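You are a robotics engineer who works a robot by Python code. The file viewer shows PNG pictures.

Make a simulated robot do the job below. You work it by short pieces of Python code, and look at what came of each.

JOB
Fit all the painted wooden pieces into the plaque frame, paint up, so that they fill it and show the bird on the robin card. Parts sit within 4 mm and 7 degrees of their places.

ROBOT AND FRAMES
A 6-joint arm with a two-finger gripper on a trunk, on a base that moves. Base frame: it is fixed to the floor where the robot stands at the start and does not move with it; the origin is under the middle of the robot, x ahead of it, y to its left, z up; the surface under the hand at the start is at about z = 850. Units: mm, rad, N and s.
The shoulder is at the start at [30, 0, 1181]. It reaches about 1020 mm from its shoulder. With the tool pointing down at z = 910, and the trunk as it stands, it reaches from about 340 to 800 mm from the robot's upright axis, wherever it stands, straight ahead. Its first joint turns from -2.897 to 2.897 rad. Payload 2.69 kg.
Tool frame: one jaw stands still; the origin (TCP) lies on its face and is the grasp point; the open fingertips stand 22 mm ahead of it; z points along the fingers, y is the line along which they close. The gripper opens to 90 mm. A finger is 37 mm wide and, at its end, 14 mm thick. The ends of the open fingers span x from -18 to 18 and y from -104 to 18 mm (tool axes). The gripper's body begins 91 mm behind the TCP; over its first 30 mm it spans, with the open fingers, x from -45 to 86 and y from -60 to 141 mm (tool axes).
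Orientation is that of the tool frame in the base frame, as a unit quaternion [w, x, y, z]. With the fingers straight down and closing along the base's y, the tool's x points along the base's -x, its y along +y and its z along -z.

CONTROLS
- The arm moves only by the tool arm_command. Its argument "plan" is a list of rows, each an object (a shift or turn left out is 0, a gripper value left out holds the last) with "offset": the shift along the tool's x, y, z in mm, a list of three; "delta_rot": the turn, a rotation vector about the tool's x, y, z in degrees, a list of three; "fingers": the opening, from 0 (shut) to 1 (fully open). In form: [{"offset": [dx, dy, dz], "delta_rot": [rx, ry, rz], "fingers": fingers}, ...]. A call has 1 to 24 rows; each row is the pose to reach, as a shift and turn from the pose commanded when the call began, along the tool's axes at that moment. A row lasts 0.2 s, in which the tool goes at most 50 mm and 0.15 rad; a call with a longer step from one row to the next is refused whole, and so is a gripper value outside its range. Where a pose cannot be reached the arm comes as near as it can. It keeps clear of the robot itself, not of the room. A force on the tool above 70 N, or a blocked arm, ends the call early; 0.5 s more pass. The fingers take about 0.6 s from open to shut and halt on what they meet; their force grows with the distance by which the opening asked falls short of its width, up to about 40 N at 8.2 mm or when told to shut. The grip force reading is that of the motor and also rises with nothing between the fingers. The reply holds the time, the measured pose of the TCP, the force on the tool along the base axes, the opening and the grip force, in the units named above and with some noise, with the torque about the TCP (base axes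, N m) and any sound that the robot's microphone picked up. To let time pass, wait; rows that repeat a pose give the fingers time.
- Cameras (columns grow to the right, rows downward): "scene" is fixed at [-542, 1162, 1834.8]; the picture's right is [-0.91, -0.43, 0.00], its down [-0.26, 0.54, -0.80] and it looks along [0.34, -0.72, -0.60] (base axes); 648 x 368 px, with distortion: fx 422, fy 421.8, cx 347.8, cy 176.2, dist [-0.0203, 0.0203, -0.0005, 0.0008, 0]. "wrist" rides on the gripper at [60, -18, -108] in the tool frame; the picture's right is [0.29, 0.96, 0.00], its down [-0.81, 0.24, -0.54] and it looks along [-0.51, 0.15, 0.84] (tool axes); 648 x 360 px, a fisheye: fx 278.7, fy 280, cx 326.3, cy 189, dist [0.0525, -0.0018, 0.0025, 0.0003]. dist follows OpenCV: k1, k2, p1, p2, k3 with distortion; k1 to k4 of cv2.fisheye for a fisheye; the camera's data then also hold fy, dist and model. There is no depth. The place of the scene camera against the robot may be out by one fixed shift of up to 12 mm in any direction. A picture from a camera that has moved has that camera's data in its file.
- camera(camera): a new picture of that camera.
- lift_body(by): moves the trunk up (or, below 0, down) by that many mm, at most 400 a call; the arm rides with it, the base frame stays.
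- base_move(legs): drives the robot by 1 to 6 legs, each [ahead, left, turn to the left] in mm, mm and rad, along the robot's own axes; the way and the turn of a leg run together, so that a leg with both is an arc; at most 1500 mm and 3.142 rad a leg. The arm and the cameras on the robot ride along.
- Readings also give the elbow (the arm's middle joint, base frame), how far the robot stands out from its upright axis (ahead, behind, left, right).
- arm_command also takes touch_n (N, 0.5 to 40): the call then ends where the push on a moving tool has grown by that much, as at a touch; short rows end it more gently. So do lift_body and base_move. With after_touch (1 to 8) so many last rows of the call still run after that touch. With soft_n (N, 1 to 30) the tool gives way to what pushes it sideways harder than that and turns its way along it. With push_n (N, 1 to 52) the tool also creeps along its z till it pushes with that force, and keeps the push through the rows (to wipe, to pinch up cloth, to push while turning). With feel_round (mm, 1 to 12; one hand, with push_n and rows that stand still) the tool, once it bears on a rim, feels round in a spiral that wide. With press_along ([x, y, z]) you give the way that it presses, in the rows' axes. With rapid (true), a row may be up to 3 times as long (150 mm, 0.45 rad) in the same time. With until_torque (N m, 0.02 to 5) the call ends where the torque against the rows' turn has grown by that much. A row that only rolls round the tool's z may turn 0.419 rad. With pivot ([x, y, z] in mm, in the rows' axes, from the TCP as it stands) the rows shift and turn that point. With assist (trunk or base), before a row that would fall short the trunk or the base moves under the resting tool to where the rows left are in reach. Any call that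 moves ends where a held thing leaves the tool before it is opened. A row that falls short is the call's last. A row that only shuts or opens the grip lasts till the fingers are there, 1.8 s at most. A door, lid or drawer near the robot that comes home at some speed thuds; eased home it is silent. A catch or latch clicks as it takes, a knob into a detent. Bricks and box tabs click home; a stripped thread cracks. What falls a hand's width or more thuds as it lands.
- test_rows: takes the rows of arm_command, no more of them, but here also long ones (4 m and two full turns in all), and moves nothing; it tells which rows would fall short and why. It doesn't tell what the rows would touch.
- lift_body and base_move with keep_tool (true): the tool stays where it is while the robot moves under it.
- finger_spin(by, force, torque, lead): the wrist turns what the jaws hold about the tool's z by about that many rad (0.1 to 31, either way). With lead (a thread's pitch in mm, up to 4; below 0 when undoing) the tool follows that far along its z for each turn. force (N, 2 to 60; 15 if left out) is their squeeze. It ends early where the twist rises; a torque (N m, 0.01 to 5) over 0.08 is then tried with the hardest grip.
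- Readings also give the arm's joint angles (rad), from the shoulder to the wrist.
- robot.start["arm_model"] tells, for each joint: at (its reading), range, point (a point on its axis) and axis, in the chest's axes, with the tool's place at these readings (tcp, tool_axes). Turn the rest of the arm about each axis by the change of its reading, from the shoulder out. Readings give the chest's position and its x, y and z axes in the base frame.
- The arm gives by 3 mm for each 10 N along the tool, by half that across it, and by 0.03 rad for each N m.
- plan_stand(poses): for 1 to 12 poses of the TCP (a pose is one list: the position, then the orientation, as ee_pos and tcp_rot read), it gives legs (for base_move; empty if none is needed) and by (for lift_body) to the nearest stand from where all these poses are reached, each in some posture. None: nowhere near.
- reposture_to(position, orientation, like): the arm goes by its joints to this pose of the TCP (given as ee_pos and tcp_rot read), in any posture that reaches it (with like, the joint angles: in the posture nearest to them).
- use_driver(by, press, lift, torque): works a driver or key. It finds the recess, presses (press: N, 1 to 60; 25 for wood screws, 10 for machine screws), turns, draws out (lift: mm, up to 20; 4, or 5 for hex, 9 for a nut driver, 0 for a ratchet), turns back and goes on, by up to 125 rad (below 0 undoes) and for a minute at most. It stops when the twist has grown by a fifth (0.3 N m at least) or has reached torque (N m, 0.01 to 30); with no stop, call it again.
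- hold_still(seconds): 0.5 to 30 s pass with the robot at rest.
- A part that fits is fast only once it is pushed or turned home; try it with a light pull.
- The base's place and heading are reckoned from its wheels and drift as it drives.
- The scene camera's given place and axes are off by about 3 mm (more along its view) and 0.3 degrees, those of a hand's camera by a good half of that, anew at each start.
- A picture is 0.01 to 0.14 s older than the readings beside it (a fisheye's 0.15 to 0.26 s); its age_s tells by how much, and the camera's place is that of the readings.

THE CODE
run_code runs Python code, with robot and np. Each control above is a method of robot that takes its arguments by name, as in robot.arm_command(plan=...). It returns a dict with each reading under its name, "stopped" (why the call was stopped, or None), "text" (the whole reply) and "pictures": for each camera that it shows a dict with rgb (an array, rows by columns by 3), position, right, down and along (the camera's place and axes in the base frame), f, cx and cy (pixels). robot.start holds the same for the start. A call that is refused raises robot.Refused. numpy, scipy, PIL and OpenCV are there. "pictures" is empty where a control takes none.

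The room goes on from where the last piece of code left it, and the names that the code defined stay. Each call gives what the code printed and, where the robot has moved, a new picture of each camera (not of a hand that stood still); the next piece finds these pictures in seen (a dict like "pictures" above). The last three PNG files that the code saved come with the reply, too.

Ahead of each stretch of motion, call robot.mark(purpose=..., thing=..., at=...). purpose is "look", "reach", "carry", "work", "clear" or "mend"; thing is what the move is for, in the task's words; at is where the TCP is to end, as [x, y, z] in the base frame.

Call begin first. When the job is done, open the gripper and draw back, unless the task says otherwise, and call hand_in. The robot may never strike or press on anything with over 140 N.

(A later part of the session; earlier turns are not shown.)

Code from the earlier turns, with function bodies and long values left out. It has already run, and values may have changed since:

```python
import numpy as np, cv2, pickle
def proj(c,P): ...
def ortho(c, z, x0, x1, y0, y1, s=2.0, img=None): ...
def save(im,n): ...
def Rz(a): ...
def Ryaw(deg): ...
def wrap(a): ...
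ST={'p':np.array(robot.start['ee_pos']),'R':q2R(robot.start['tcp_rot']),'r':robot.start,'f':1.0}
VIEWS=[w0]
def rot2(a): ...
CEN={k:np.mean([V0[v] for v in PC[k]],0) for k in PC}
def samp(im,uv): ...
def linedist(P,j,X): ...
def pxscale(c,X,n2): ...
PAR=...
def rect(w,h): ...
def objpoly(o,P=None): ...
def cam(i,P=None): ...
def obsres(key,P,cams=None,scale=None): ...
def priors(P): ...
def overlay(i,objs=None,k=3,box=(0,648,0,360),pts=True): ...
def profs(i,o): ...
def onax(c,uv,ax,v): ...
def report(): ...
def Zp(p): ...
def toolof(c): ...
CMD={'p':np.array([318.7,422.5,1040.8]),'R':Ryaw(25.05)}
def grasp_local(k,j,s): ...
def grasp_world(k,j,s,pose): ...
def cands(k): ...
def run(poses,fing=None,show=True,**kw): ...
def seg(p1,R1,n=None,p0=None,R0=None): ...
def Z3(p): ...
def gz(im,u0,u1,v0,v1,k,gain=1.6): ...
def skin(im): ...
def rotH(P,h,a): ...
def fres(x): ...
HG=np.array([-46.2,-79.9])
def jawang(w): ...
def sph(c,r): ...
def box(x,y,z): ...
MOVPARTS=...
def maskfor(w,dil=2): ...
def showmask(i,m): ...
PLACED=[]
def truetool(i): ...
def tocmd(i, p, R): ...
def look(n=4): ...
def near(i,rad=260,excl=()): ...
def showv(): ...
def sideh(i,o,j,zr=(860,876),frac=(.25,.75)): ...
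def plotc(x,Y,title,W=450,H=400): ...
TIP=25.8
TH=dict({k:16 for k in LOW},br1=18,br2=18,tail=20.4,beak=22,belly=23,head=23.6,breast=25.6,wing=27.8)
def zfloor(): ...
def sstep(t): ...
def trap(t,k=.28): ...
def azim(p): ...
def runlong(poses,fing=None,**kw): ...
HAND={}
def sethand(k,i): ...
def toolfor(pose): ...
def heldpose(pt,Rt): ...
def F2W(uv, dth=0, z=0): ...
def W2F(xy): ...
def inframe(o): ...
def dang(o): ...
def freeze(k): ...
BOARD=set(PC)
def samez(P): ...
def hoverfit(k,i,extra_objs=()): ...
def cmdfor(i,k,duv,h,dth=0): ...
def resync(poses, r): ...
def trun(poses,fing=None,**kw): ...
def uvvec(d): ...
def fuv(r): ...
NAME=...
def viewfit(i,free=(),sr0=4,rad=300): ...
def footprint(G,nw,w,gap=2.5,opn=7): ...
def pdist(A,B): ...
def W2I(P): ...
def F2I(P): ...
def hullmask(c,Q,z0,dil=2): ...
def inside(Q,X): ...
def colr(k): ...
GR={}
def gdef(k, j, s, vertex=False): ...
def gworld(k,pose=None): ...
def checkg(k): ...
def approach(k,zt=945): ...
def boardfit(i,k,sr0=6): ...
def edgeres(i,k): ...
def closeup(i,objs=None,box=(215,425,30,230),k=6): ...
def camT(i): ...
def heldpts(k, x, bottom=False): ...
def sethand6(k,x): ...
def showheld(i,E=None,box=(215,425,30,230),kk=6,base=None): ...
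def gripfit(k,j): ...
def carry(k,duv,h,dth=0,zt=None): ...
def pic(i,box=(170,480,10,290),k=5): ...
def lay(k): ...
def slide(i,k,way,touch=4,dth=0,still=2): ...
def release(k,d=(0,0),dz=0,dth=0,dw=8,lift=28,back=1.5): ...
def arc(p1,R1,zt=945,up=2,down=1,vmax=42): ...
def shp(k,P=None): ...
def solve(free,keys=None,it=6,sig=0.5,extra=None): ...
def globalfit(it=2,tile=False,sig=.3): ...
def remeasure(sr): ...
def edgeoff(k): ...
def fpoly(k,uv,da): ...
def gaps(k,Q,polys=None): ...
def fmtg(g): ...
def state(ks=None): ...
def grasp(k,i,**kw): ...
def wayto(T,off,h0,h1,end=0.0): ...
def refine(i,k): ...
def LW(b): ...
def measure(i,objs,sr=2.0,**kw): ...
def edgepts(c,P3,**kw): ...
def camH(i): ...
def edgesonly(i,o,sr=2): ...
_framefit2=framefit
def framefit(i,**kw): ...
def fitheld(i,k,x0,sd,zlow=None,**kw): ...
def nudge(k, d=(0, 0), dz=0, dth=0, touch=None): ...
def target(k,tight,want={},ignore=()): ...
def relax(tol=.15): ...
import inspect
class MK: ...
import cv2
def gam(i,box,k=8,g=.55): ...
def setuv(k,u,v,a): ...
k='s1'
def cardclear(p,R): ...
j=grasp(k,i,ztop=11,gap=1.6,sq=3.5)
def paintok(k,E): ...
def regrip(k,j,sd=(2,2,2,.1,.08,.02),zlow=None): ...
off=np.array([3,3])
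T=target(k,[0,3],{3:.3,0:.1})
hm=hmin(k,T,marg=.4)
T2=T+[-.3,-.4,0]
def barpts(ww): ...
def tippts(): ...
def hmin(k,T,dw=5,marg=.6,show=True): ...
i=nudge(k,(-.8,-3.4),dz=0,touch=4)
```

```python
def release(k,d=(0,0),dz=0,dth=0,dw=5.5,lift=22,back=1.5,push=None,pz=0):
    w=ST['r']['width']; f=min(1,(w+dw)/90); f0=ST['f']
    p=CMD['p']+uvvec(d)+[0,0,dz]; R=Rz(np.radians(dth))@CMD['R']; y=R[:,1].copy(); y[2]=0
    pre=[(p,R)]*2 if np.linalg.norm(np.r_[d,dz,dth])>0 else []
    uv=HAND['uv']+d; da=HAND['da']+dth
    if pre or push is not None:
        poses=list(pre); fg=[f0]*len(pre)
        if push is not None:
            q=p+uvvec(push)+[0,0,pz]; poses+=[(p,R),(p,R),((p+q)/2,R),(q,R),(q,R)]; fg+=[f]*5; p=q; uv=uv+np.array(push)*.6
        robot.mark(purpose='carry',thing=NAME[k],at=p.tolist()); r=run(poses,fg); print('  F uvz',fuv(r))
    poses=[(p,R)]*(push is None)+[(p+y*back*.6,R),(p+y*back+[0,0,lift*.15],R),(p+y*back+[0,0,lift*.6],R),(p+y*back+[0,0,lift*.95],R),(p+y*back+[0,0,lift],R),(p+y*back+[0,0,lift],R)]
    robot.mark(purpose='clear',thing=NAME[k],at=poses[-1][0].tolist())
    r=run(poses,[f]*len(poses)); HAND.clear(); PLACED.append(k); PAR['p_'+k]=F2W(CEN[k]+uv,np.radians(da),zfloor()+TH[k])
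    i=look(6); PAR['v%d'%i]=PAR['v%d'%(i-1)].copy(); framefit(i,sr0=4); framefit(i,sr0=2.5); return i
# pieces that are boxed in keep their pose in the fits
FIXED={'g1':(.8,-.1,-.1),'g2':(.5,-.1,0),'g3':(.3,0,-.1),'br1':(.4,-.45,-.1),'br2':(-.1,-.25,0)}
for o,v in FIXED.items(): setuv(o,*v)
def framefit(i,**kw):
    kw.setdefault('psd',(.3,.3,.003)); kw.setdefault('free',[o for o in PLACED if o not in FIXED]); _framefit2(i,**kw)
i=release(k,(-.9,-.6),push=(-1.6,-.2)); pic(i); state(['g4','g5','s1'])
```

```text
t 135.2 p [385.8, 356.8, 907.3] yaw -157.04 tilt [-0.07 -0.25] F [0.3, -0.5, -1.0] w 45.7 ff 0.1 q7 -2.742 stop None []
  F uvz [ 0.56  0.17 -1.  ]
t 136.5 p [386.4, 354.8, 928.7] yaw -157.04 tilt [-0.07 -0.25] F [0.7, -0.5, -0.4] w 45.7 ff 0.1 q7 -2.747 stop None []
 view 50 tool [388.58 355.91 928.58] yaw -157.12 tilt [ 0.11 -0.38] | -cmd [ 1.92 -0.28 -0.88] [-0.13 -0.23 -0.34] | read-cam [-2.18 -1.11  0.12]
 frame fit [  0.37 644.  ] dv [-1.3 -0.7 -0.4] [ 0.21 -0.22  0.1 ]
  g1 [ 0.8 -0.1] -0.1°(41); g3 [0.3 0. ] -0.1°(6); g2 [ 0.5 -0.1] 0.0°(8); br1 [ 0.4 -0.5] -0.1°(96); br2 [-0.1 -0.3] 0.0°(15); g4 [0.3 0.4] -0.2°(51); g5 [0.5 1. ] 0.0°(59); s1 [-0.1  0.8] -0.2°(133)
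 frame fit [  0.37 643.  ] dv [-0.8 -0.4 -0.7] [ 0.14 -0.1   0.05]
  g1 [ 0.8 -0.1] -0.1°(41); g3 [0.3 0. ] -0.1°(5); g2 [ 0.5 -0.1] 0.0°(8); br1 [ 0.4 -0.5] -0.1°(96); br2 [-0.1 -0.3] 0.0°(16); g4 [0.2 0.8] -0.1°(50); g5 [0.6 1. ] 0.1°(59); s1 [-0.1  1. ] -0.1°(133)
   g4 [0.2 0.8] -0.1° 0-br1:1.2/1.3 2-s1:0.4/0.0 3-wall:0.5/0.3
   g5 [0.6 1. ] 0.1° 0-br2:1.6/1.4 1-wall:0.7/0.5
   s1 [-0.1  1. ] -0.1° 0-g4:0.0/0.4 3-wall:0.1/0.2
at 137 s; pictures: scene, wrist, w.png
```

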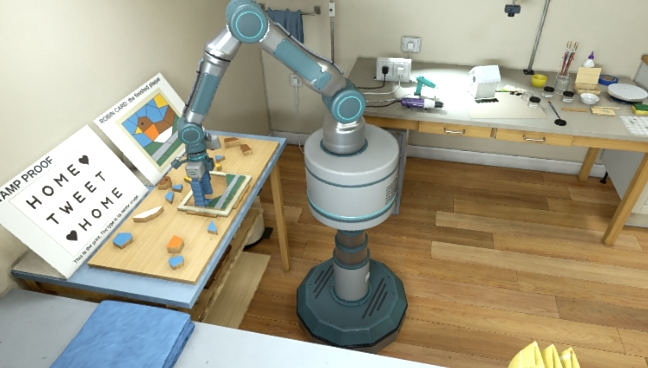

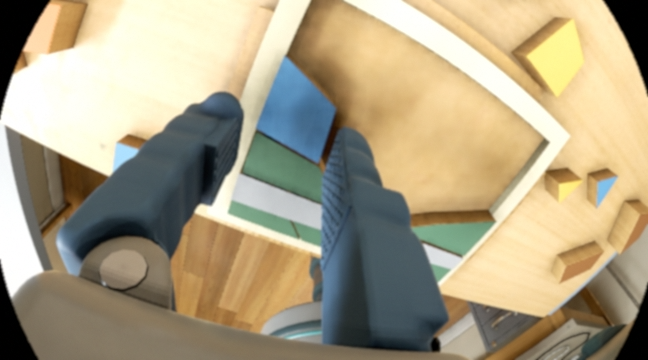

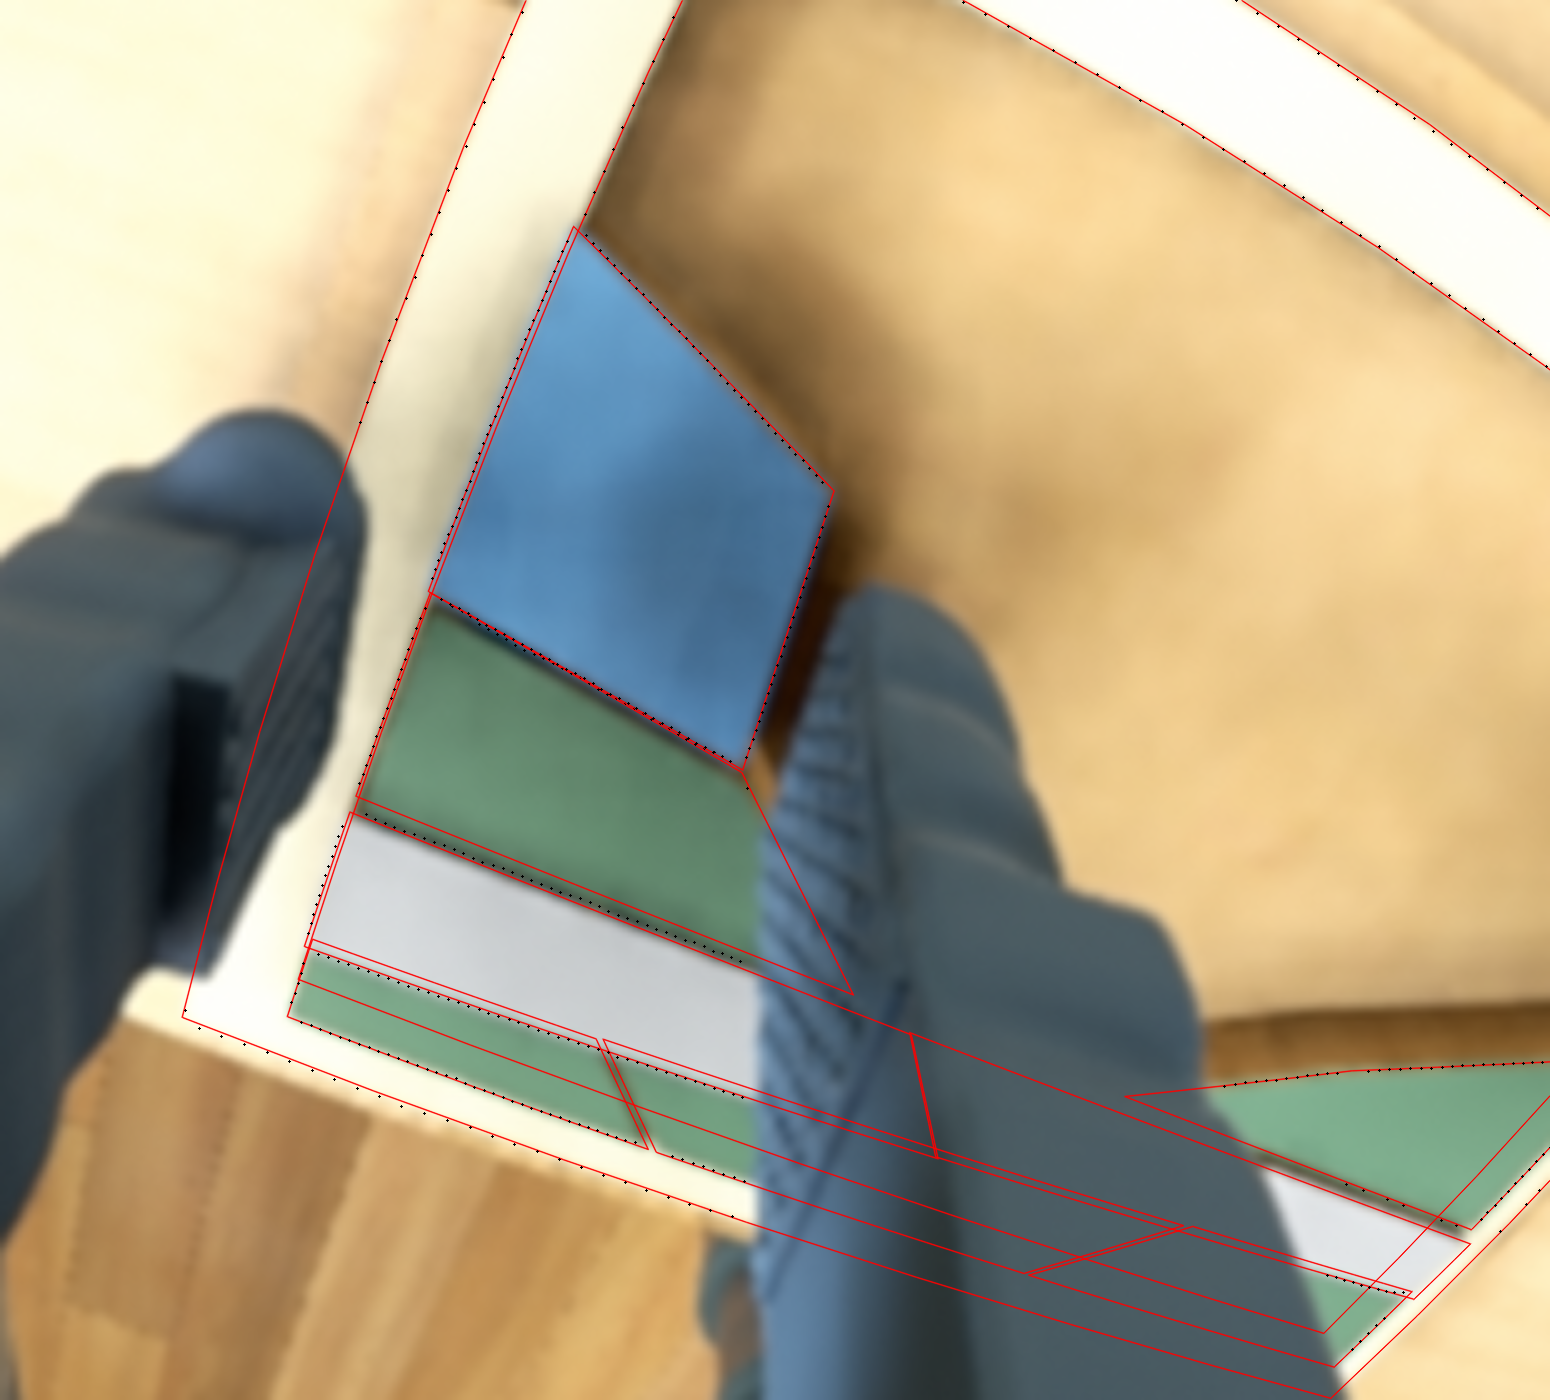

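```python
setuv('g4',.4,-.35,-.25); FIXED['g4']=(.4,-.35,-.25)
def predict(k,g,placed,board,ztop=10.3,quiet=False):
    G,n,w=gdef(k,*g); out={}
    for nm,pose in(('pick',PAR['p_'+k]),('place',F2W(CEN[k]+[.2,1]))):
        Rr=rot2(pose[2]); nw=Rr@n; Gw=Rr@G+pose[:2]; psi=wrap(np.degrees(np.arctan2(nw[1],nw[0]))-90); out[nm]=(Gw,psi,nw,wrap(azim(Gw)-psi))
    Gw,psi,nw,q=out['pick']; f,m=footprint(Gw,nw,w,1.8,6); others=[o for o in board if o!=k]+['fo']
    df=min((round(pdist(f,objpoly(o)),1),o) for o in others); dm=min((round(pdist(m,objpoly(o)),1),o) for o in others); cc=cardclear(np.r_[Gw,890],Ryaw(psi))
    G2,psi2,nw2,q2=out['place']; pt=np.r_[G2,zfloor()+TH[k]+ztop]; Rt=Ryaw(psi2); hs=[]
    for P in(np.vstack([barpts(w),barpts(w+5)]),tippts()):
        X=P@Rt.T+pt; top=np.full(len(X),zfloor()); uv=W2F(X); FW,FH=PAR['fd'][:2]; nm=np.array(['floor']*len(X),object)
        mm=(uv[:,0]<0)|(uv[:,0]>FW)|(uv[:,1]<0)|(uv[:,1]>FH); top[mm]=PAR['fr'][3]; nm[mm]='rim'
        for o in placed: mm=inside(fpoly(o,np.array([.2,1]),0),uv); top[mm]=zfloor()+TH[o]; nm[mm]=o
        hs.append(((top-X[:,2]).max(),nm[(top-X[:,2]).argmax()]))
    print('%-6s %-14s w %.0f | pick r %.0f q7 %4.0f fixed %s %.0f moving %s %.0f card %.0f | place q7 %4.0f turn %4.0f h moving %.1f %s fixed %.1f %s'%(k,g,w,np.linalg.norm(Gw),q,df[1],df[0],dm[1],dm[0],cc,q2,q2-q,*hs[0],*hs[1]))
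B=set(BOARD); P=list(PLACED)
for g in[(4,30,True),(4,27,True),(4,30),(3,17),(3,17,True),(2,14),(2,14,True),(1,10)]: predict('s2',g,P,B)
P+=['s2']; B-={'s2'}
for g in[(0,14),(2,24),(2,24,True),(3,15),(3,15,True),(1,5)]: predict('s3',g,P,B)
P+=['s3']; B-={'s3'}
for g in[(2,31),(2,31,True),(1,5),(0,25)]: predict('s4',g,P,B)
P+=['s4']; B-={'s4'}
for g in[(1,14),(1,14,True),(0,15),(2,20)]: predict('s6',g,P,B)
P+=['s6']; B-={'s6'}
for g in[(0,31),(0,31,True),(1,18),(1,18,True),(2,8),(2,8,True),(3,22),(3,22,True)]: predict('sun',g,P,B)
for k in['s6','s7','tail','s5','beak']: cands(k)
```

```text
s2     (4, 30, True)  w 37 | pick r 699 q7   22 fixed breast 68 moving breast 4 card 242 | place q7 -153 turn -175 h moving 2.8 rim fixed -0.5 floor
s2     (4, 27, True)  w 37 | pick r 696 q7   22 fixed breast 68 moving breast 4 card 244 | place q7 -153 turn -175 h moving 2.8 rim fixed -0.5 floor
s2     (4, 30)        w 37 | pick r 685 q7 -161 fixed breast 13 moving breast 73 card 241 | place q7   30 turn  191 h moving -5.0 floor fixed 7.3 rim
s2     (3, 17)        w 41 | pick r 660 q7  -70 fixed breast 25 moving breast 30 card 234 | place q7  118 turn  187 h moving 10.9 s1 fixed 7.3 rim
s2     (3, 17, True)  w 41 | pick r 699 q7  109 fixed breast 31 moving breast 28 card 198 | place q7  -61 turn -170 h moving 2.7 rim fixed 15.5 s1
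s2     (2, 14)        w 38 | pick r 685 q7    1 fixed breast 58 moving breast 1 card 235 | place q7 -174 turn -175 h moving 9.1 s1 fixed 4.3 rim
s2     (2, 14, True)  w 38 | pick r 685 q7  178 fixed breast 8 moving breast 62 card 209 | place q7   10 turn -169 h moving 2.8 rim fixed 14.8 s1
s2     (1, 10)        w 42 | pick r 699 q7   88 fixed breast 42 moving breast 17 card 231 | place q7  -83 turn -172 h moving 2.7 rim fixed 15.5 s1
s3     (0, 14)        w 32 | pick r 638 q7  169 fixed head 10 moving s4 -3 card 82 | place q7  -98 turn -267 h moving 10.6 s2 fixed -0.5 floor
s3     (2, 24)        w 31 | pick r 640 q7   24 fixed s4 2 moving sun -2 card 101 | place q7  115 turn   91 h moving 10.8 s1 fixed 7.3 rim
s3     (2, 24, True)  w 31 | pick r 628 q7 -159 fixed sun 7 moving s4 -8 card 99 | place q7  -64 turn   95 h moving 2.8 rim fixed 15.5 s2
s3     (3, 15)        w 36 | pick r 625 q7  -87 fixed sun 18 moving head -6 card 56 | place q7    7 turn   93 h moving 2.8 rim fixed 15.5 s2
s3     (3, 15, True)  w 36 | pick r 662 q7   93 fixed head 0 moving fo 12 card 17 | place q7 -177 turn -270 h moving 11.0 s2 fixed 7.3 rim
s3     (1, 5)         w 37 | pick r 655 q7  128 fixed head 6 moving fo 7 card 22 | place q7 -141 turn -269 h moving 11.0 s2 fixed 6.6 rim
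s4     (2, 31)        w 26 | pick r 649 q7  -87 fixed fo 25 moving head 38 card 50 | place q7  111 turn  198 h moving -5.2 floor fixed 7.3 rim
s4     (2, 31, True)  w 26 | pick r 676 q7   93 fixed belly 41 moving fo 17 card 23 | place q7  -68 turn -161 h moving 2.6 rim fixed -0.5 floor
s4     (1, 5)         w 35 | pick r 673 q7   52 fixed belly 29 moving fo 22 card 73 | place q7 -110 turn -162 h moving 11.0 s3 fixed -0.5 floor
s4     (0, 25)        w 32 | pick r 674 q7  116 fixed head 35 moving fo 12 card 25 | place q7  -45 turn -161 h moving 2.8 rim fixed -0.5 floor
s6     (1, 14)        w 30 | pick r 534 q7  -59 fixed beak 21 moving wing 49 card 117 | place q7  106 turn  164 h moving -5.0 floor fixed 7.3 rim
s6     (1, 14, True)  w 30 | pick r 560 q7  120 fixed wing 54 moving beak 16 card 91 | place q7  -74 turn -193 h moving 2.8 rim fixed -0.5 floor
s6     (0, 15)        w 35 | pick r 552 q7   51 fixed beak 30 moving tail 48 card 106 | place q7 -144 turn -196 h moving 11.0 s4 fixed -0.5 floor
s6     (2, 20)        w 28 | pick r 542 q7  168 fixed wing 58 moving beak 6 card 156 | place q7  -24 turn -192 h moving 2.7 rim fixed -0.5 floor
sun    (0, 31)        w 41 | pick r 605 q7   36 fixed fo 17 moving fo -10 card 118 | place q7  -62 turn  -99 h moving 0.7 rim fixed 2.3 rim
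sun    (0, 31, True)  w 41 | pick r 581 q7 -147 fixed fo -5 moving fo 16 card 112 | place q7  116 turn  263 h moving -0.2 rim fixed 5.3 rim
sun    (1, 18)        w 47 | pick r 584 q7  -69 fixed fo -5 moving head 18 card 84 | place q7 -170 turn -100 h moving 8.4 s6 fixed 5.3 rim
sun    (1, 18, True)  w 47 | pick r 628 q7  109 fixed head 24 moving fo -14 card 35 | place q7   15 turn  -94 h moving 0.2 rim fixed 13.5 s6
sun    (2, 8)         w 43 | pick r 583 q7 -162 fixed fo 1 moving fo 3 card 128 | place q7  101 turn  263 h moving 0.6 rim fixed 5.3 rim
sun    (2, 8, True)   w 43 | pick r 598 q7   22 fixed fo 7 moving fo -4 card 129 | place q7  -78 turn -100 h moving 0.6 rim fixed 5.3 rim
sun    (3, 22)        w 48 | pick r 623 q7  131 fixed head 31 moving fo -18 card 42 | place q7   37 turn  -94 h moving 0.1 rim fixed 13.5 s6
sun    (3, 22, True)  w 48 | pick r 587 q7  -46 fixed fo -10 moving head 26 card 86 | place q7 -148 turn -101 h moving 8.3 s6 fixed 5.3 rim
s6 0 F5 T4 len 32 cen s 17 [('T3', 19, (35.0))] pick yaw -37 place yaw 174 az 13
s6 1 T4 T3 len 37 cen s 16 [('F5', 11, (29.9))] pick yaw 73 place yaw -76 az 13
s6 2 T3 F5 len 40 cen s 21 [('T4', 25, (28.1))] pick yaw -155 place yaw 56 az 13
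s7 0 E3 E4 len 64 cen s 30 [('F5', 26, (26.2))] pick yaw 144 place yaw 124 az 59
s7 1 E4 F5 len 46 cen s 33 [('E3', 52, (36.2))] pick yaw -71 place yaw -91 az 59
s7 2 F5 E3 len 37 cen s 10 [('E4', -8, (45.5))] pick yaw 9 place yaw -10 az 59
tail 0 D3 D4 len 50 cen s 28 [('E4', 64, (26.8)), ('E3', 0, (32.9))] pick yaw 149 place yaw 130 az 4
tail 1 D4 E4 len 30 cen s 4 [('D3', -23, (44.4)), ('E3', 6, (59.9))] pick yaw -149 place yaw -168 az 4
tail 2 E4 E3 len 65 cen s 35 [('D3', 61, (32.7)), ('D4', 11, (28.0))] pick yaw -37 place yaw -56 az 4
tail 3 E3 D3 len 33 cen s 17 [('D4', 33, (50.1)), ('E4', 7, (64.4))] pick yaw 59 place yaw 40 az 4
s5 0 E2 E3 len 39 cen s 17 [('F5', 43, (37.4)), ('T3', 9, (58.1)), ('F4', -11, (23.5))] pick yaw -155 place yaw 86 az 50
s5 1 E3 F5 len 38 cen s 22 [('E2', -4, (39.3)), ('T3', 55, (36.4)), ('F4', 18, (53.0))] pick yaw -71 place yaw 170 az 50
s5 2 F5 T3 len 40 cen s 16 [('E2', 18, (54.5)), ('E3', -16, (34.1)), ('F4', 40, (40.2))] pick yaw -6 place yaw -125 az 50
s5 3 T3 F4 len 40 cen s 25 [('E2', 55, (21.7)), ('E3', 35, (55.7)), ('F5', 0, (40.1))] pick yaw 85 place yaw -35 az 50
s5 4 F4 E2 len 26 cen s 11 [('E3', 43, (35.6)), ('F5', 11, (55.4)), ('T3', -22, (33.4))] pick yaw 141 place yaw 22 az 50
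beak 0 F1 E1 len 31 cen s 17 [('F2', 22, (20.3))] pick yaw -43 place yaw 83 az 21
beak 1 E1 F2 len 22 cen s 12 [('F1', 12, (28.0))] pick yaw 71 place yaw -164 az 21
beak 2 F2 F1 len 30 cen s 12 [('E1', 7, (20.9))] pick yaw -179 place yaw -54 az 21
at 137 s; pictures: none, as the robot has not moved
```

```python
print([ (len(P),P.min(0).round(1).tolist(),P.max(0).round(1).tolist()) for P in MOVPARTS]); print(HG)
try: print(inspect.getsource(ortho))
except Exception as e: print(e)
def orthoF(i,z,box=(-60,250,-60,230),s=4):
    u,v=np.meshgrid(np.arange(box[0],box[1],1/s),np.arange(box[3],box[2],-1/s)); p=F2W(np.array([0,0.]))[:2]; R=rot2(PAR['fr'][2])
    X=np.c_[np.c_[u.ravel(),v.ravel()]@R.T+p,np.full(u.size,z)]; q=proj(cam(i),X).astype(np.float32)
    im=cv2.remap(VIEWS[i]['rgb'].astype(np.float32),q[:,0].reshape(u.shape),q[:,1].reshape(u.shape),cv2.INTER_CUBIC).clip(0,255).astype(np.uint8)
    for a in range(-60,260,20):
        if box[0]<=a<box[1]: cv2.line(im,(int((a-box[0])*s),0),(int((a-box[0])*s),8),(255,0,0)); cv2.putText(im,str(a),(int((a-box[0])*s)+2,20),0,.4,(255,0,0))
        if box[2]<=a<box[3]: cv2.line(im,(0,int((box[3]-a)*s)),(8,int((box[3]-a)*s)),(255,0,0)); cv2.putText(im,str(a),(10,int((box[3]-a)*s)),0,.4,(255,0,0))
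    return im
save(np.vstack([orthoF(i,870,(-40,260,130,240),5) for i in (47,50,45)]),'w.png')
```

```text
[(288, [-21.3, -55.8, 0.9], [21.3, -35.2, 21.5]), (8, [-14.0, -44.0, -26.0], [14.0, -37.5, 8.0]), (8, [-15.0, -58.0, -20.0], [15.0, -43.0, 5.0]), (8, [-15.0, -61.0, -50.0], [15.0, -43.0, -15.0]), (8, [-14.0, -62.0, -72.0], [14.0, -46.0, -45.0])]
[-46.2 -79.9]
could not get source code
at 137 s; pictures: w.png
```

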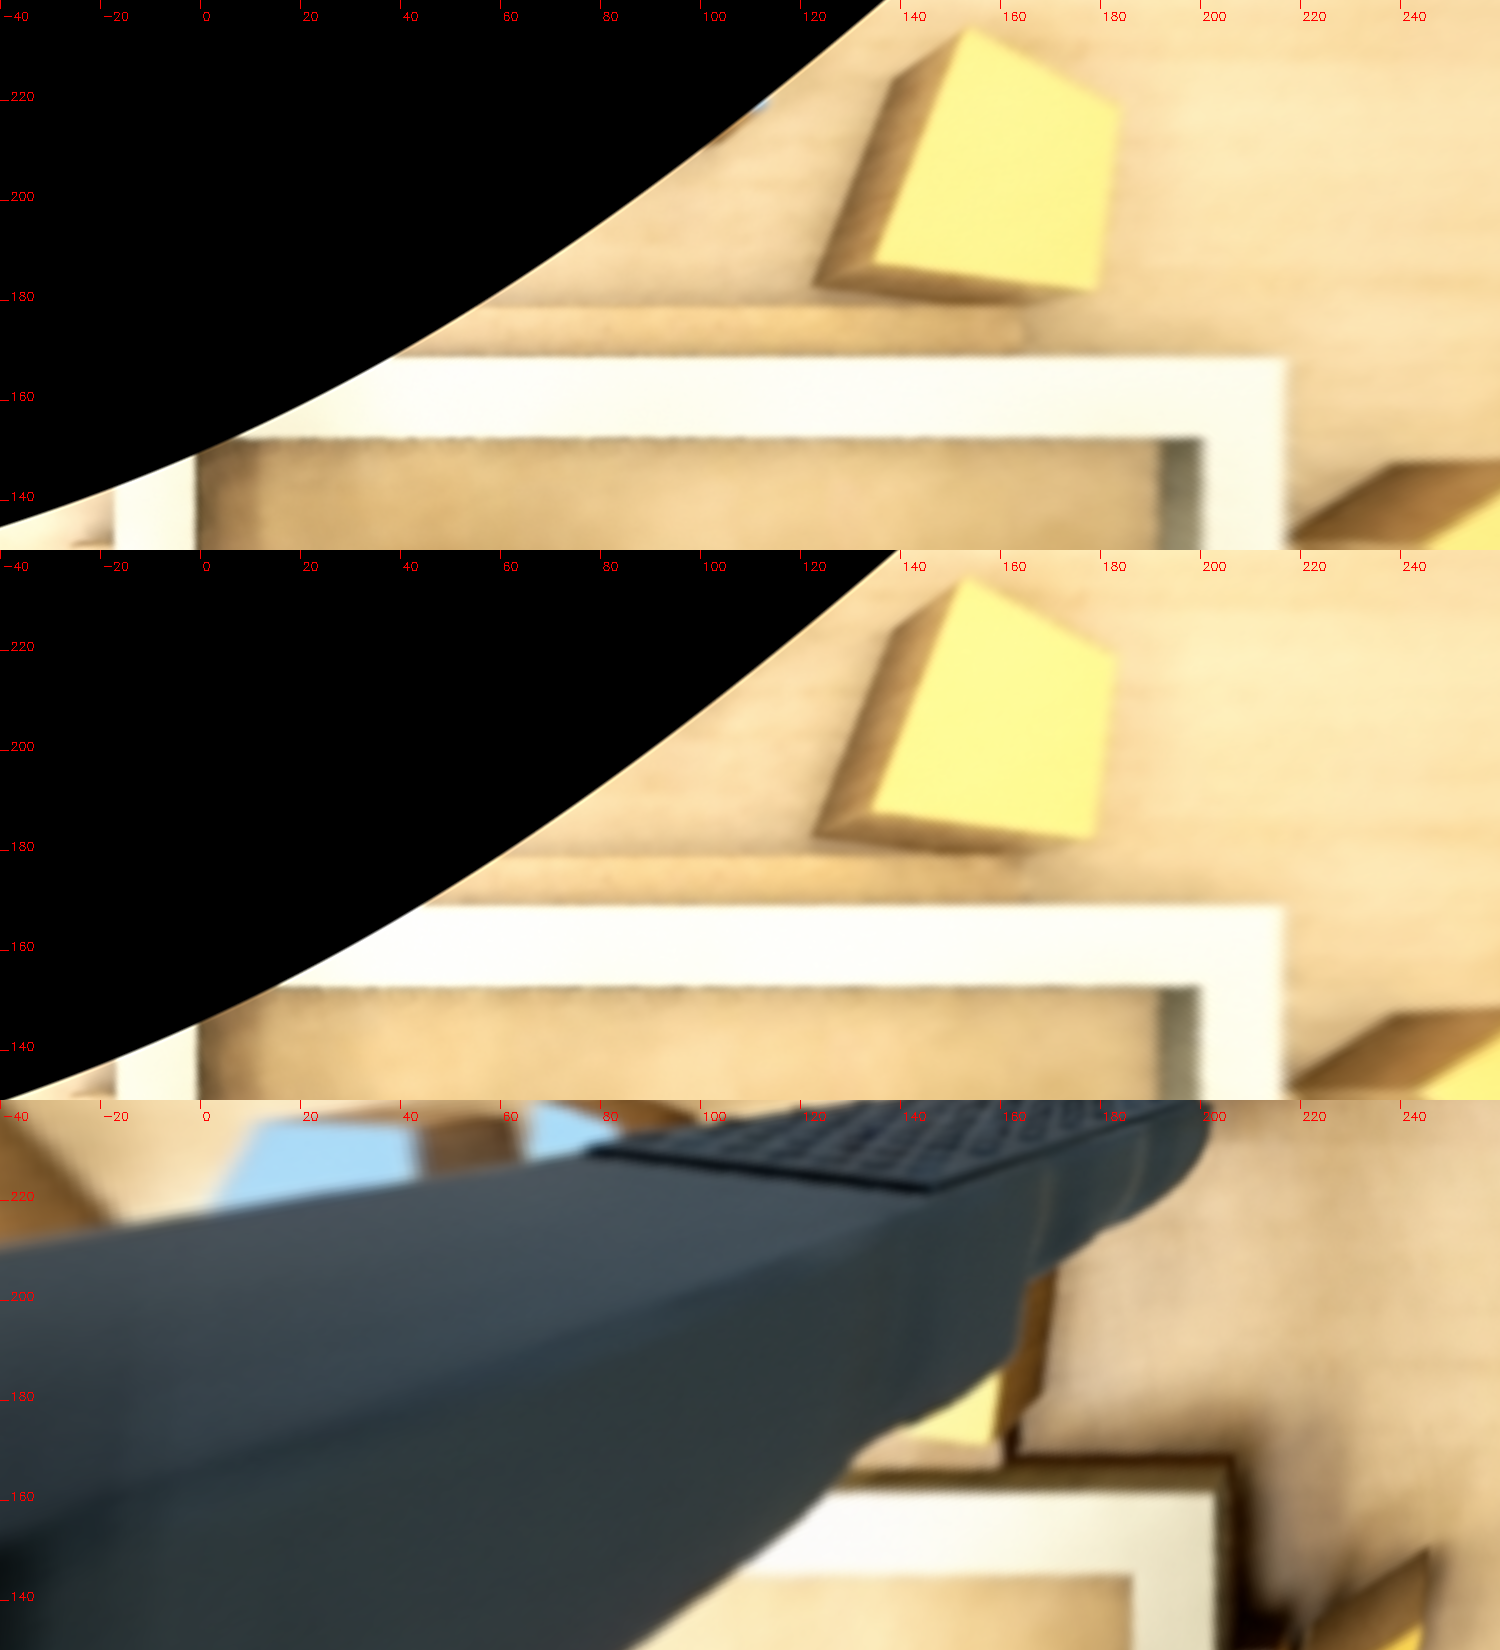

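```python
save(np.hstack([orthoF(i,873.5,(180,260,-20,180),5) for i in (45,44,34)]),'w.png')
def F2Wp(uv): return np.array(uv,float)@rot2(PAR['fr'][2]).T+F2W(np.array([0,0.]))[:2]
CLEAT={'farcleat':F2Wp([(28,167.5),(162,167.5),(162,178.5),(28,178.5)]),'rightcleat':F2Wp([(205.5,20),(216.5,20),(216.5,132),(205.5,132)])}
def sdist(Q,X):
    d=np.full(len(X),1e9)
    for a,b in zip(Q,np.roll(Q,-1,0)):
        e=b-a; t=np.clip((X-a)@e/(e@e),0,1); d=np.minimum(d,np.linalg.norm(X-a-t[:,None]*e,axis=1))
    return np.where(inside(Q,X),-d,d)
def fingerpts(wo):
    K=rotH(np.array([0,-45.5,11.2]),HG,jawang(wo)); a=np.radians(np.arange(0,360,10))
    m=[K+[x,10.1*np.cos(t),10.1*np.sin(t)] for x in np.linspace(-18.5,18.5,12) for t in a]
    m=np.vstack([m,rotH(MOVPARTS[0],HG,jawang(wo)),rotH(np.array([(x,y,z) for x in np.linspace(-16,16,7) for y in(-58,-37.5) for z in(5,0,-5,-10)],float),HG,jawang(wo))])
    f=np.vstack([tippts(),[(x,y,z) for x in np.linspace(-18.5,18.5,12) for y in(0,7,14+(22-z)*.0) for z in(21,)]if False else [(x,y,z) for z in(21,15,10,5,0) for x in np.linspace(-18.5,18.5,12) for y in(0,7,15+(21-z)*.2)]])
    return m,f
def pickclear(k,g,board,gap=1.6,opn=4.5,ztop=10.3,dpsi=0):
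    G,n,w=gdef(k,*g); pose=PAR['p_'+k]; Rr=rot2(pose[2]); nw=Rr@n; Gw=Rr@G+pose[:2]; psi=np.degrees(np.arctan2(nw[1],nw[0]))-90
    p=np.r_[Gw+nw*gap,pose[3]+ztop]; R=Ryaw(psi+dpsi); obs={o:(objpoly(o)[:,:2],PAR['p_'+o][3]) for o in board if o!=k}; obs['rim']=(objpoly('fo')[:,:2],PAR['fr'][3])
    obs.update({o:(Q,873.5) for o,Q in CLEAT.items()}); out=[]
    for P in fingerpts(w+gap+opn):
        X=P@R.T+p; r=[]
        for o,(Q,z) in obs.items():
            m=X[:,2]<z+1
            if m.any(): r.append((round(sdist(Q,X[m,:2]).min(),1),o))
        out.append(sorted(r)[:2])
    print(k,g,'w %.1f'%w,'moving',[(o,float(d)) for d,o in out[0]],'fixed',[(o,float(d)) for d,o in out[1]])
B=set(BOARD)
for g in[(4,30,True),(4,27,True),(4,33,True)]: pickclear('s2',g,B)
for g in[(1,5),(1,9),(1,1),(0,14),(0,18),(0,10),(2,24),(2,20)]: pickclear('s3',g,B)
for g in[(0,19),(0,22),(0,25),(2,14,True),(2,17,True),(2,14)]: pickclear('sun',g,B-{'s3'})
for g in[(1,11),(0,20),(2,9),(0,20,True),(2,9,True),(1,11,True)]: pickclear('beak',g,B-{'s6'})
for g in[(2,31,True),(0,25),(1,5),(2,31)]: pickclear('s4',g,B-{'s3'})
```

```text
s2 (4, 30, True) w 37.4 moving [('breast', 4.1), ('s7', 110.8)] fixed [('breast', 68.1), ('s7', 156.8)]
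s2 (4, 27, True) w 37.4 moving [('breast', 3.2), ('s7', 108.4)] fixed [('breast', 68.1), ('s7', 155.1)]
s2 (4, 33, True) w 37.4 moving [('breast', 5.0), ('s7', 113.2)] fixed [('breast', 68.2), ('s7', 158.6)]
s3 (1, 5) w 37.2 moving [('farcleat', -1.4), ('rim', 7.6)] fixed [('head', 3.5), ('s4', 18.3)]
s3 (1, 9) w 37.2 moving [('farcleat', -0.0), ('rim', 9.0)] fixed [('head', 3.6), ('s4', 16.3)]
s3 (1, 1) w 37.2 moving [('farcleat', -2.7), ('rim', 6.3)] fixed [('head', 3.5), ('s4', 21.0)]
s3 (0, 14) w 31.7 moving [('s4', -3.5), ('farcleat', 4.9)] fixed [('head', 7.2), ('sun', 10.8)]
s3 (0, 18) w 31.7 moving [('s4', -7.5), ('farcleat', 8.4)] fixed [('head', 3.2), ('sun', 13.8)]
s3 (0, 10) w 31.7 moving [('s4', 0.5), ('farcleat', 1.4)] fixed [('sun', 7.7), ('head', 11.2)]
s3 (2, 24) w 30.6 moving [('sun', -0.9), ('farcleat', 17.8)] fixed [('s4', -0.2), ('farcleat', 21.9)]
s3 (2, 20) w 30.6 moving [('sun', 0.2), ('head', 20.2)] fixed [('s4', -0.1), ('farcleat', 25.9)]
sun (0, 19) w 39.7 moving [('rim', 2.4), ('farcleat', 11.3)] fixed [('farcleat', 14.5), ('rim', 25.6)]
sun (0, 22) w 40.5 moving [('rim', -0.7), ('farcleat', 11.0)] fixed [('farcleat', 11.7), ('rim', 22.8)]
sun (0, 25) w 41.2 moving [('rim', -3.8), ('farcleat', 10.6)] fixed [('farcleat', 8.9), ('rim', 20.0)]
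sun (2, 14, True) w 42.9 moving [('rim', 2.5), ('farcleat', 13.1)] fixed [('farcleat', -0.4), ('rim', 10.7)]
sun (2, 17, True) w 42.2 moving [('rim', 5.5), ('farcleat', 13.4)] fixed [('farcleat', 2.5), ('rim', 13.6)]
sun (2, 14) w 42.2 moving [('farcleat', 0.3), ('rim', 10.0)] fixed [('rim', 4.2), ('farcleat', 5.6)]
beak (1, 11) w 28.0 moving [('rim', 27.3), ('sun', 66.7)] fixed [('rightcleat', -5.4), ('rim', -0.3)]
beak (0, 20) w 20.3 moving [('rim', 23.6), ('tail', 83.8)] fixed [('rightcleat', -2.3), ('rim', -0.8)]
beak (2, 9) w 20.9 moving [('rim', -8.7), ('sun', 41.6)] fixed [('rightcleat', 22.8), ('rim', 33.0)]
beak (0, 20, True) w 20.3 moving [('rim', -2.8), ('sun', 46.3)] fixed [('rightcleat', 9.8), ('rim', 20.4)]
beak (2, 9, True) w 20.9 moving [('rim', 38.5), ('sun', 89.1)] fixed [('rightcleat', -5.3), ('rim', -5.1)]
beak (1, 11, True) w 28.0 moving [('rim', -3.1), ('sun', 64.3)] fixed [('rim', 24.8), ('rightcleat', 32.6)]
s4 (2, 31, True) w 26.1 moving [('farcleat', 8.5), ('rim', 17.6)] fixed [('belly', 38.8), ('head', 40.4)]
s4 (0, 25) w 31.6 moving [('farcleat', 5.1), ('rim', 14.0)] fixed [('head', 31.1), ('belly', 45.2)]
s4 (1, 5) w 34.9 moving [('farcleat', 11.4), ('rim', 21.4)] fixed [('belly', 25.8), ('farcleat', 41.7)]
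s4 (2, 31) w 26.1 moving [('head', 37.7), ('belly', 39.3)] fixed [('farcleat', 13.4), ('rim', 23.2)]
at 137 s; pictures: w.png
```

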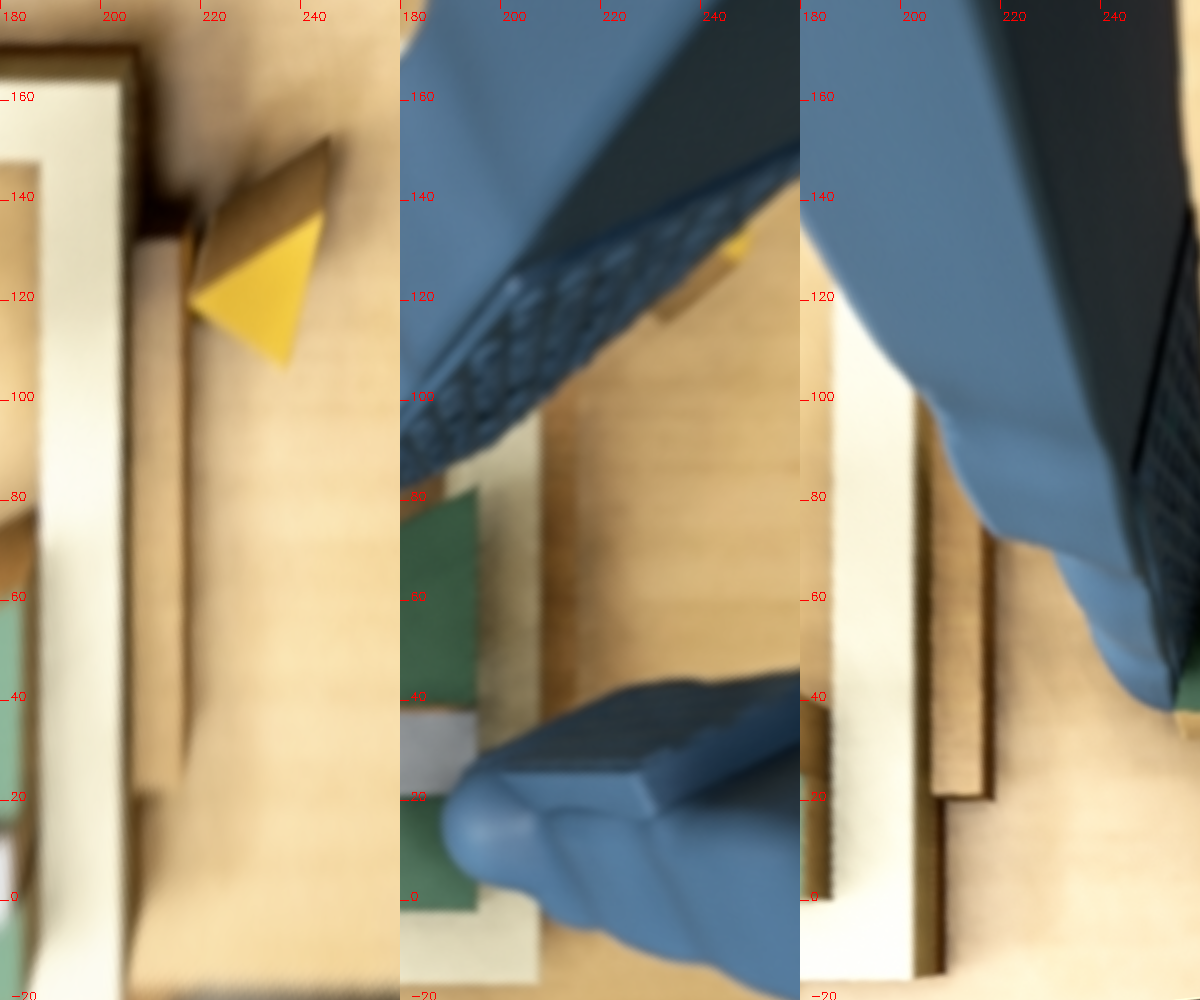

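```python
def approach(k,zt=945,dw=10,off=3.5,dpsi=0):
    G,psi,nw,w=gworld(k); top=PAR['p_'+k][3]
    f,m=footprint(G,nw,w,3,12)
    hi=max([top]+[PAR['p_'+o][3] for o in BOARD if min(pdist(f,objpoly(o)),pdist(m,objpoly(o)))<8])
    tgt=np.r_[G+nw*off,max(top+TIP+10,hi+TIP+6)]; poses=arc(tgt,Ryaw(psi+dpsi),zt=zt,up=0 if CMD['p'][2]>925 else 1); N=len(poses)
    assert min(cardclear(*q) for q in poses)>0
    f1=min(1,(w+dw)/90); fing=[ST['f'] if j<1 else f1 for j in range(N)]
    robot.mark(purpose='reach',thing=NAME[k],at=tgt.tolist())
    r=runlong(poses,fing); i=look(5); boardfit(i,k); return i
k='s2'; GR[k]=(4,31,True)
i=approach(k,dw=7.5,off=3.5); refine(i,k); save(overlay(i),'w.png')
pickclear(k,GR[k],BOARD,gap=3.2,opn=4.3)
```

```text
t 141.6 p [279.4, 643.6, 921.9] yaw 44.31 tilt [ 0.04 -0.11] F [-0.1, -0.1, -0.1] w 45.7 ff 0.1 q7 0.431 stop None []
 view 51 tool [279.82 642.15 921.36] yaw 44.19 tilt [-0.02 -0.04] | -cmd [ 0.59 -0.73 -1.2 ] [-0.04  0.02 -0.08] | read-cam [-0.42  1.45  0.54]
 fit [   0.32 1952.  ] s2 pts 106 edge res mm {0: 0.03, 1: 0.0, 2: 0.05, 3: -0.01, 4: 0.12} moved [ 0.02 -0.03 -0.05] dv [-1.4 -0.6  0.2]
 in tool [[-8.3, -40.5, 40.7], [-12.0, -31.2, 40.7], [-0.5, -3.0, 40.7], [29.6, -14.5, 40.7], [29.3, -40.5, 40.7]]
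 global [   0.22 7292.  ] fd [189.89 151.96 220.54 182.9 ] s2 {0: 0.01, 1: -0.01, 2: 0.02, 3: -0.01, 4: 0.03} top 16.0 edge off [[-0.0, 0.0], [0.0, -0.1], [-0.0, 0.1], [0.0, -0.1], [-0.0, 0.1]]
s2 (4, 31, True) w 37.5 moving [('breast', 4.5), ('s7', 111.6)] fixed [('breast', 69.7), ('s7', 158.8)]
at 142 s; pictures: scene, wrist, w.png
```

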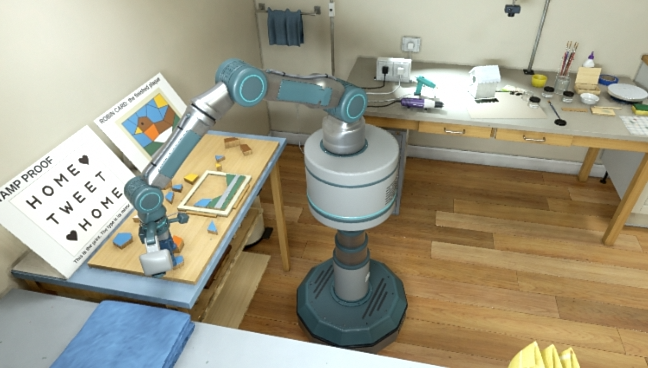

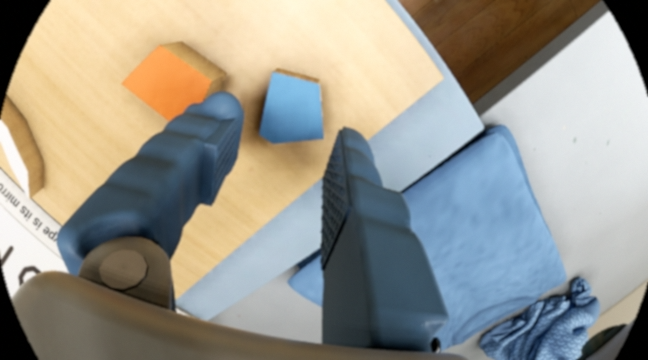

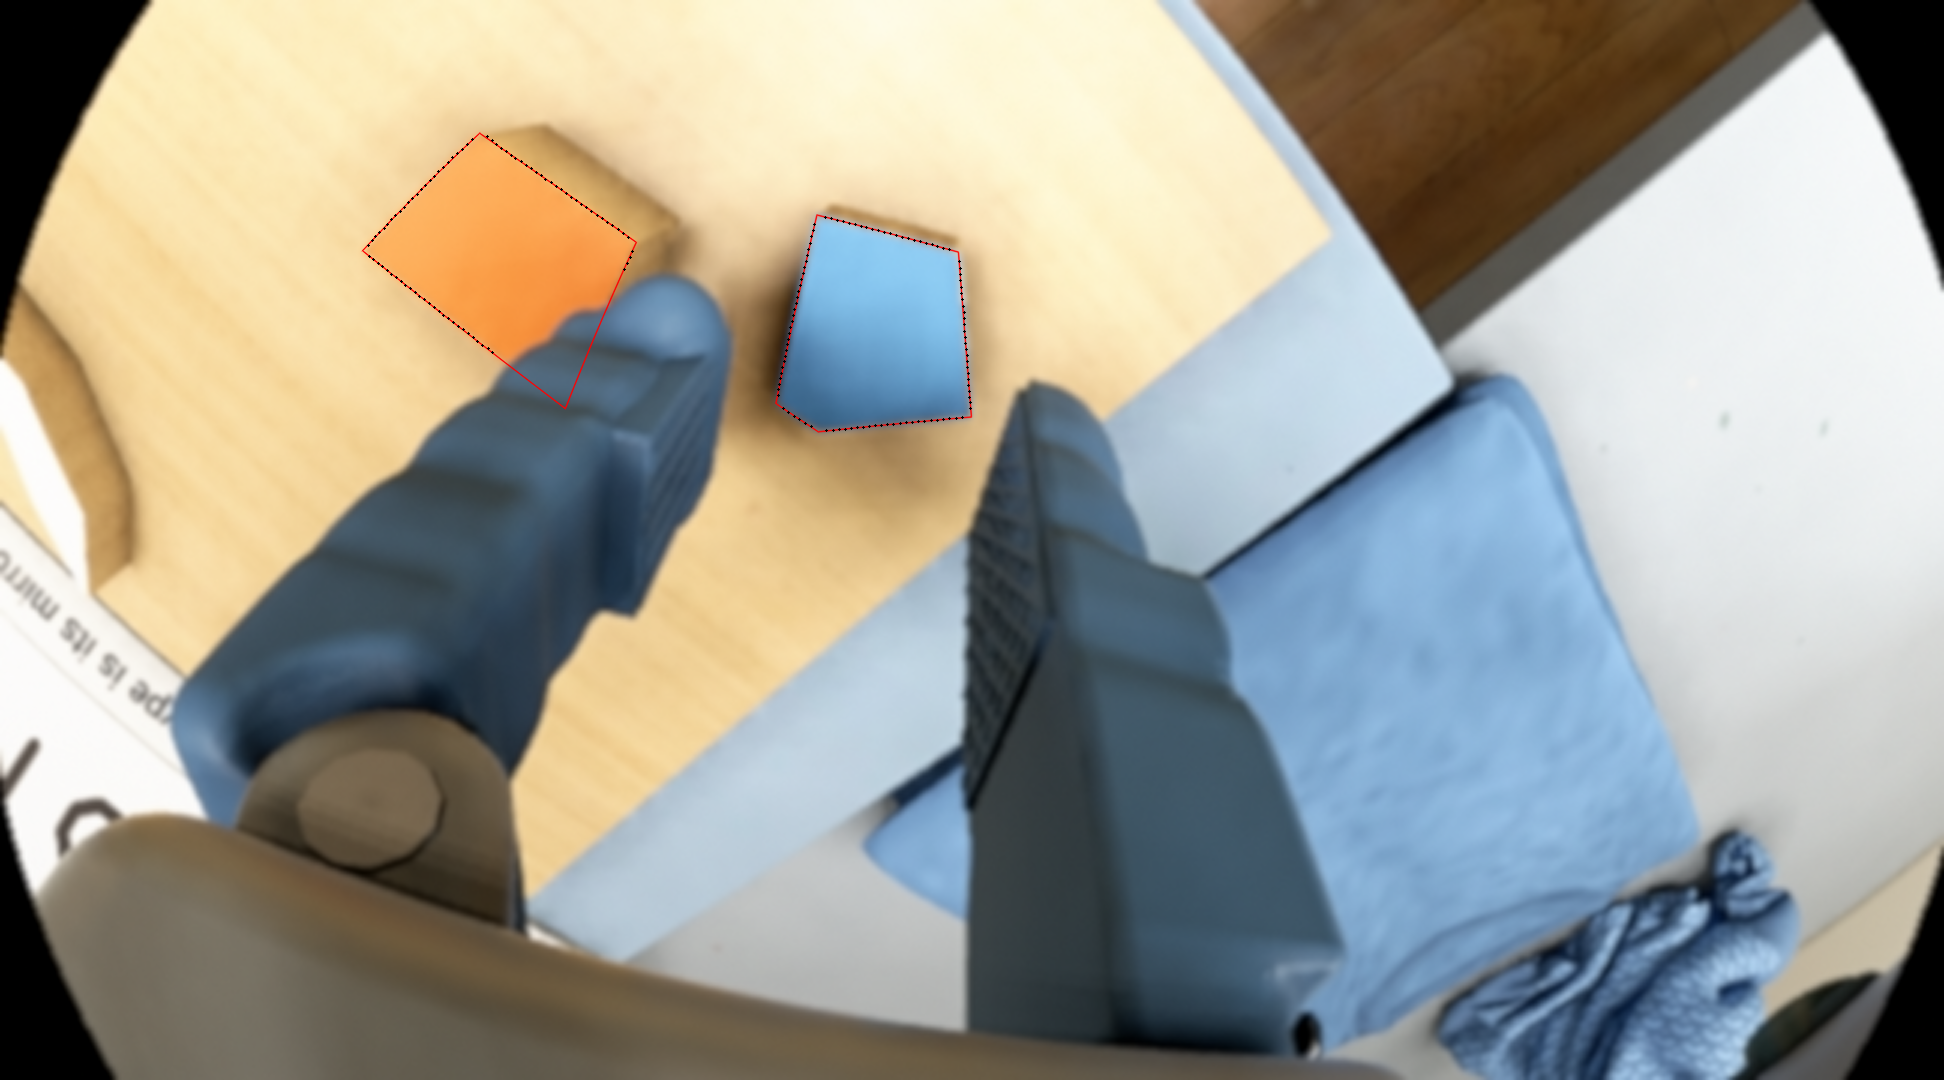

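```python
j=grasp(k,i,ztop=11,gap=3.8,sq=3.5); pt,Rt=truetool(j); print(((objpoly('breast')-pt)@Rt).round(1))
```

```text
t 144.0 p [279.2, 643.1, 893.1] yaw 44.20 tilt [0.36 0.02] F [0.6, -1.5, -0.5] w 36.6 ff 10.8 q7 0.436 stop None []
 view 52 tool [279.99 641.05 892.79] yaw 44.20 tilt [0.34 0.01] | -cmd [ 0.19 -3.56 -0.19] [-0.03 -0.32 -0.05] | read-cam [-0.79  2.05  0.31]
 held [ 0.2 88. ] {0: 0.15, 1: 0.09, 2: -0.01, 3: 0.08, 4: 0.08} in tool [[-8.0, -36.2, 10.8], [-11.6, -26.8, 10.8], [0.1, 1.3, 10.6], [30.0, -10.3, 10.5], [29.7, -36.4, 10.6]]
 grip: rms 0.18 n 91 t [ -3.06 -22.61 -10.28] roll,pitch [-1. -0.] sd [0.1  0.07 0.25] [0.2 0.5 0.4] top z [10.  10.2 10.7 10.5 10. ]
[[  20.4  -69.3    1.6]
 [  34.3 -102.3    1.6]
 [   8.5 -127.4    1.8]
 [ -14.5  -79.8    1.8]]
at 144 s; pictures: scene, wrist, w.png
```

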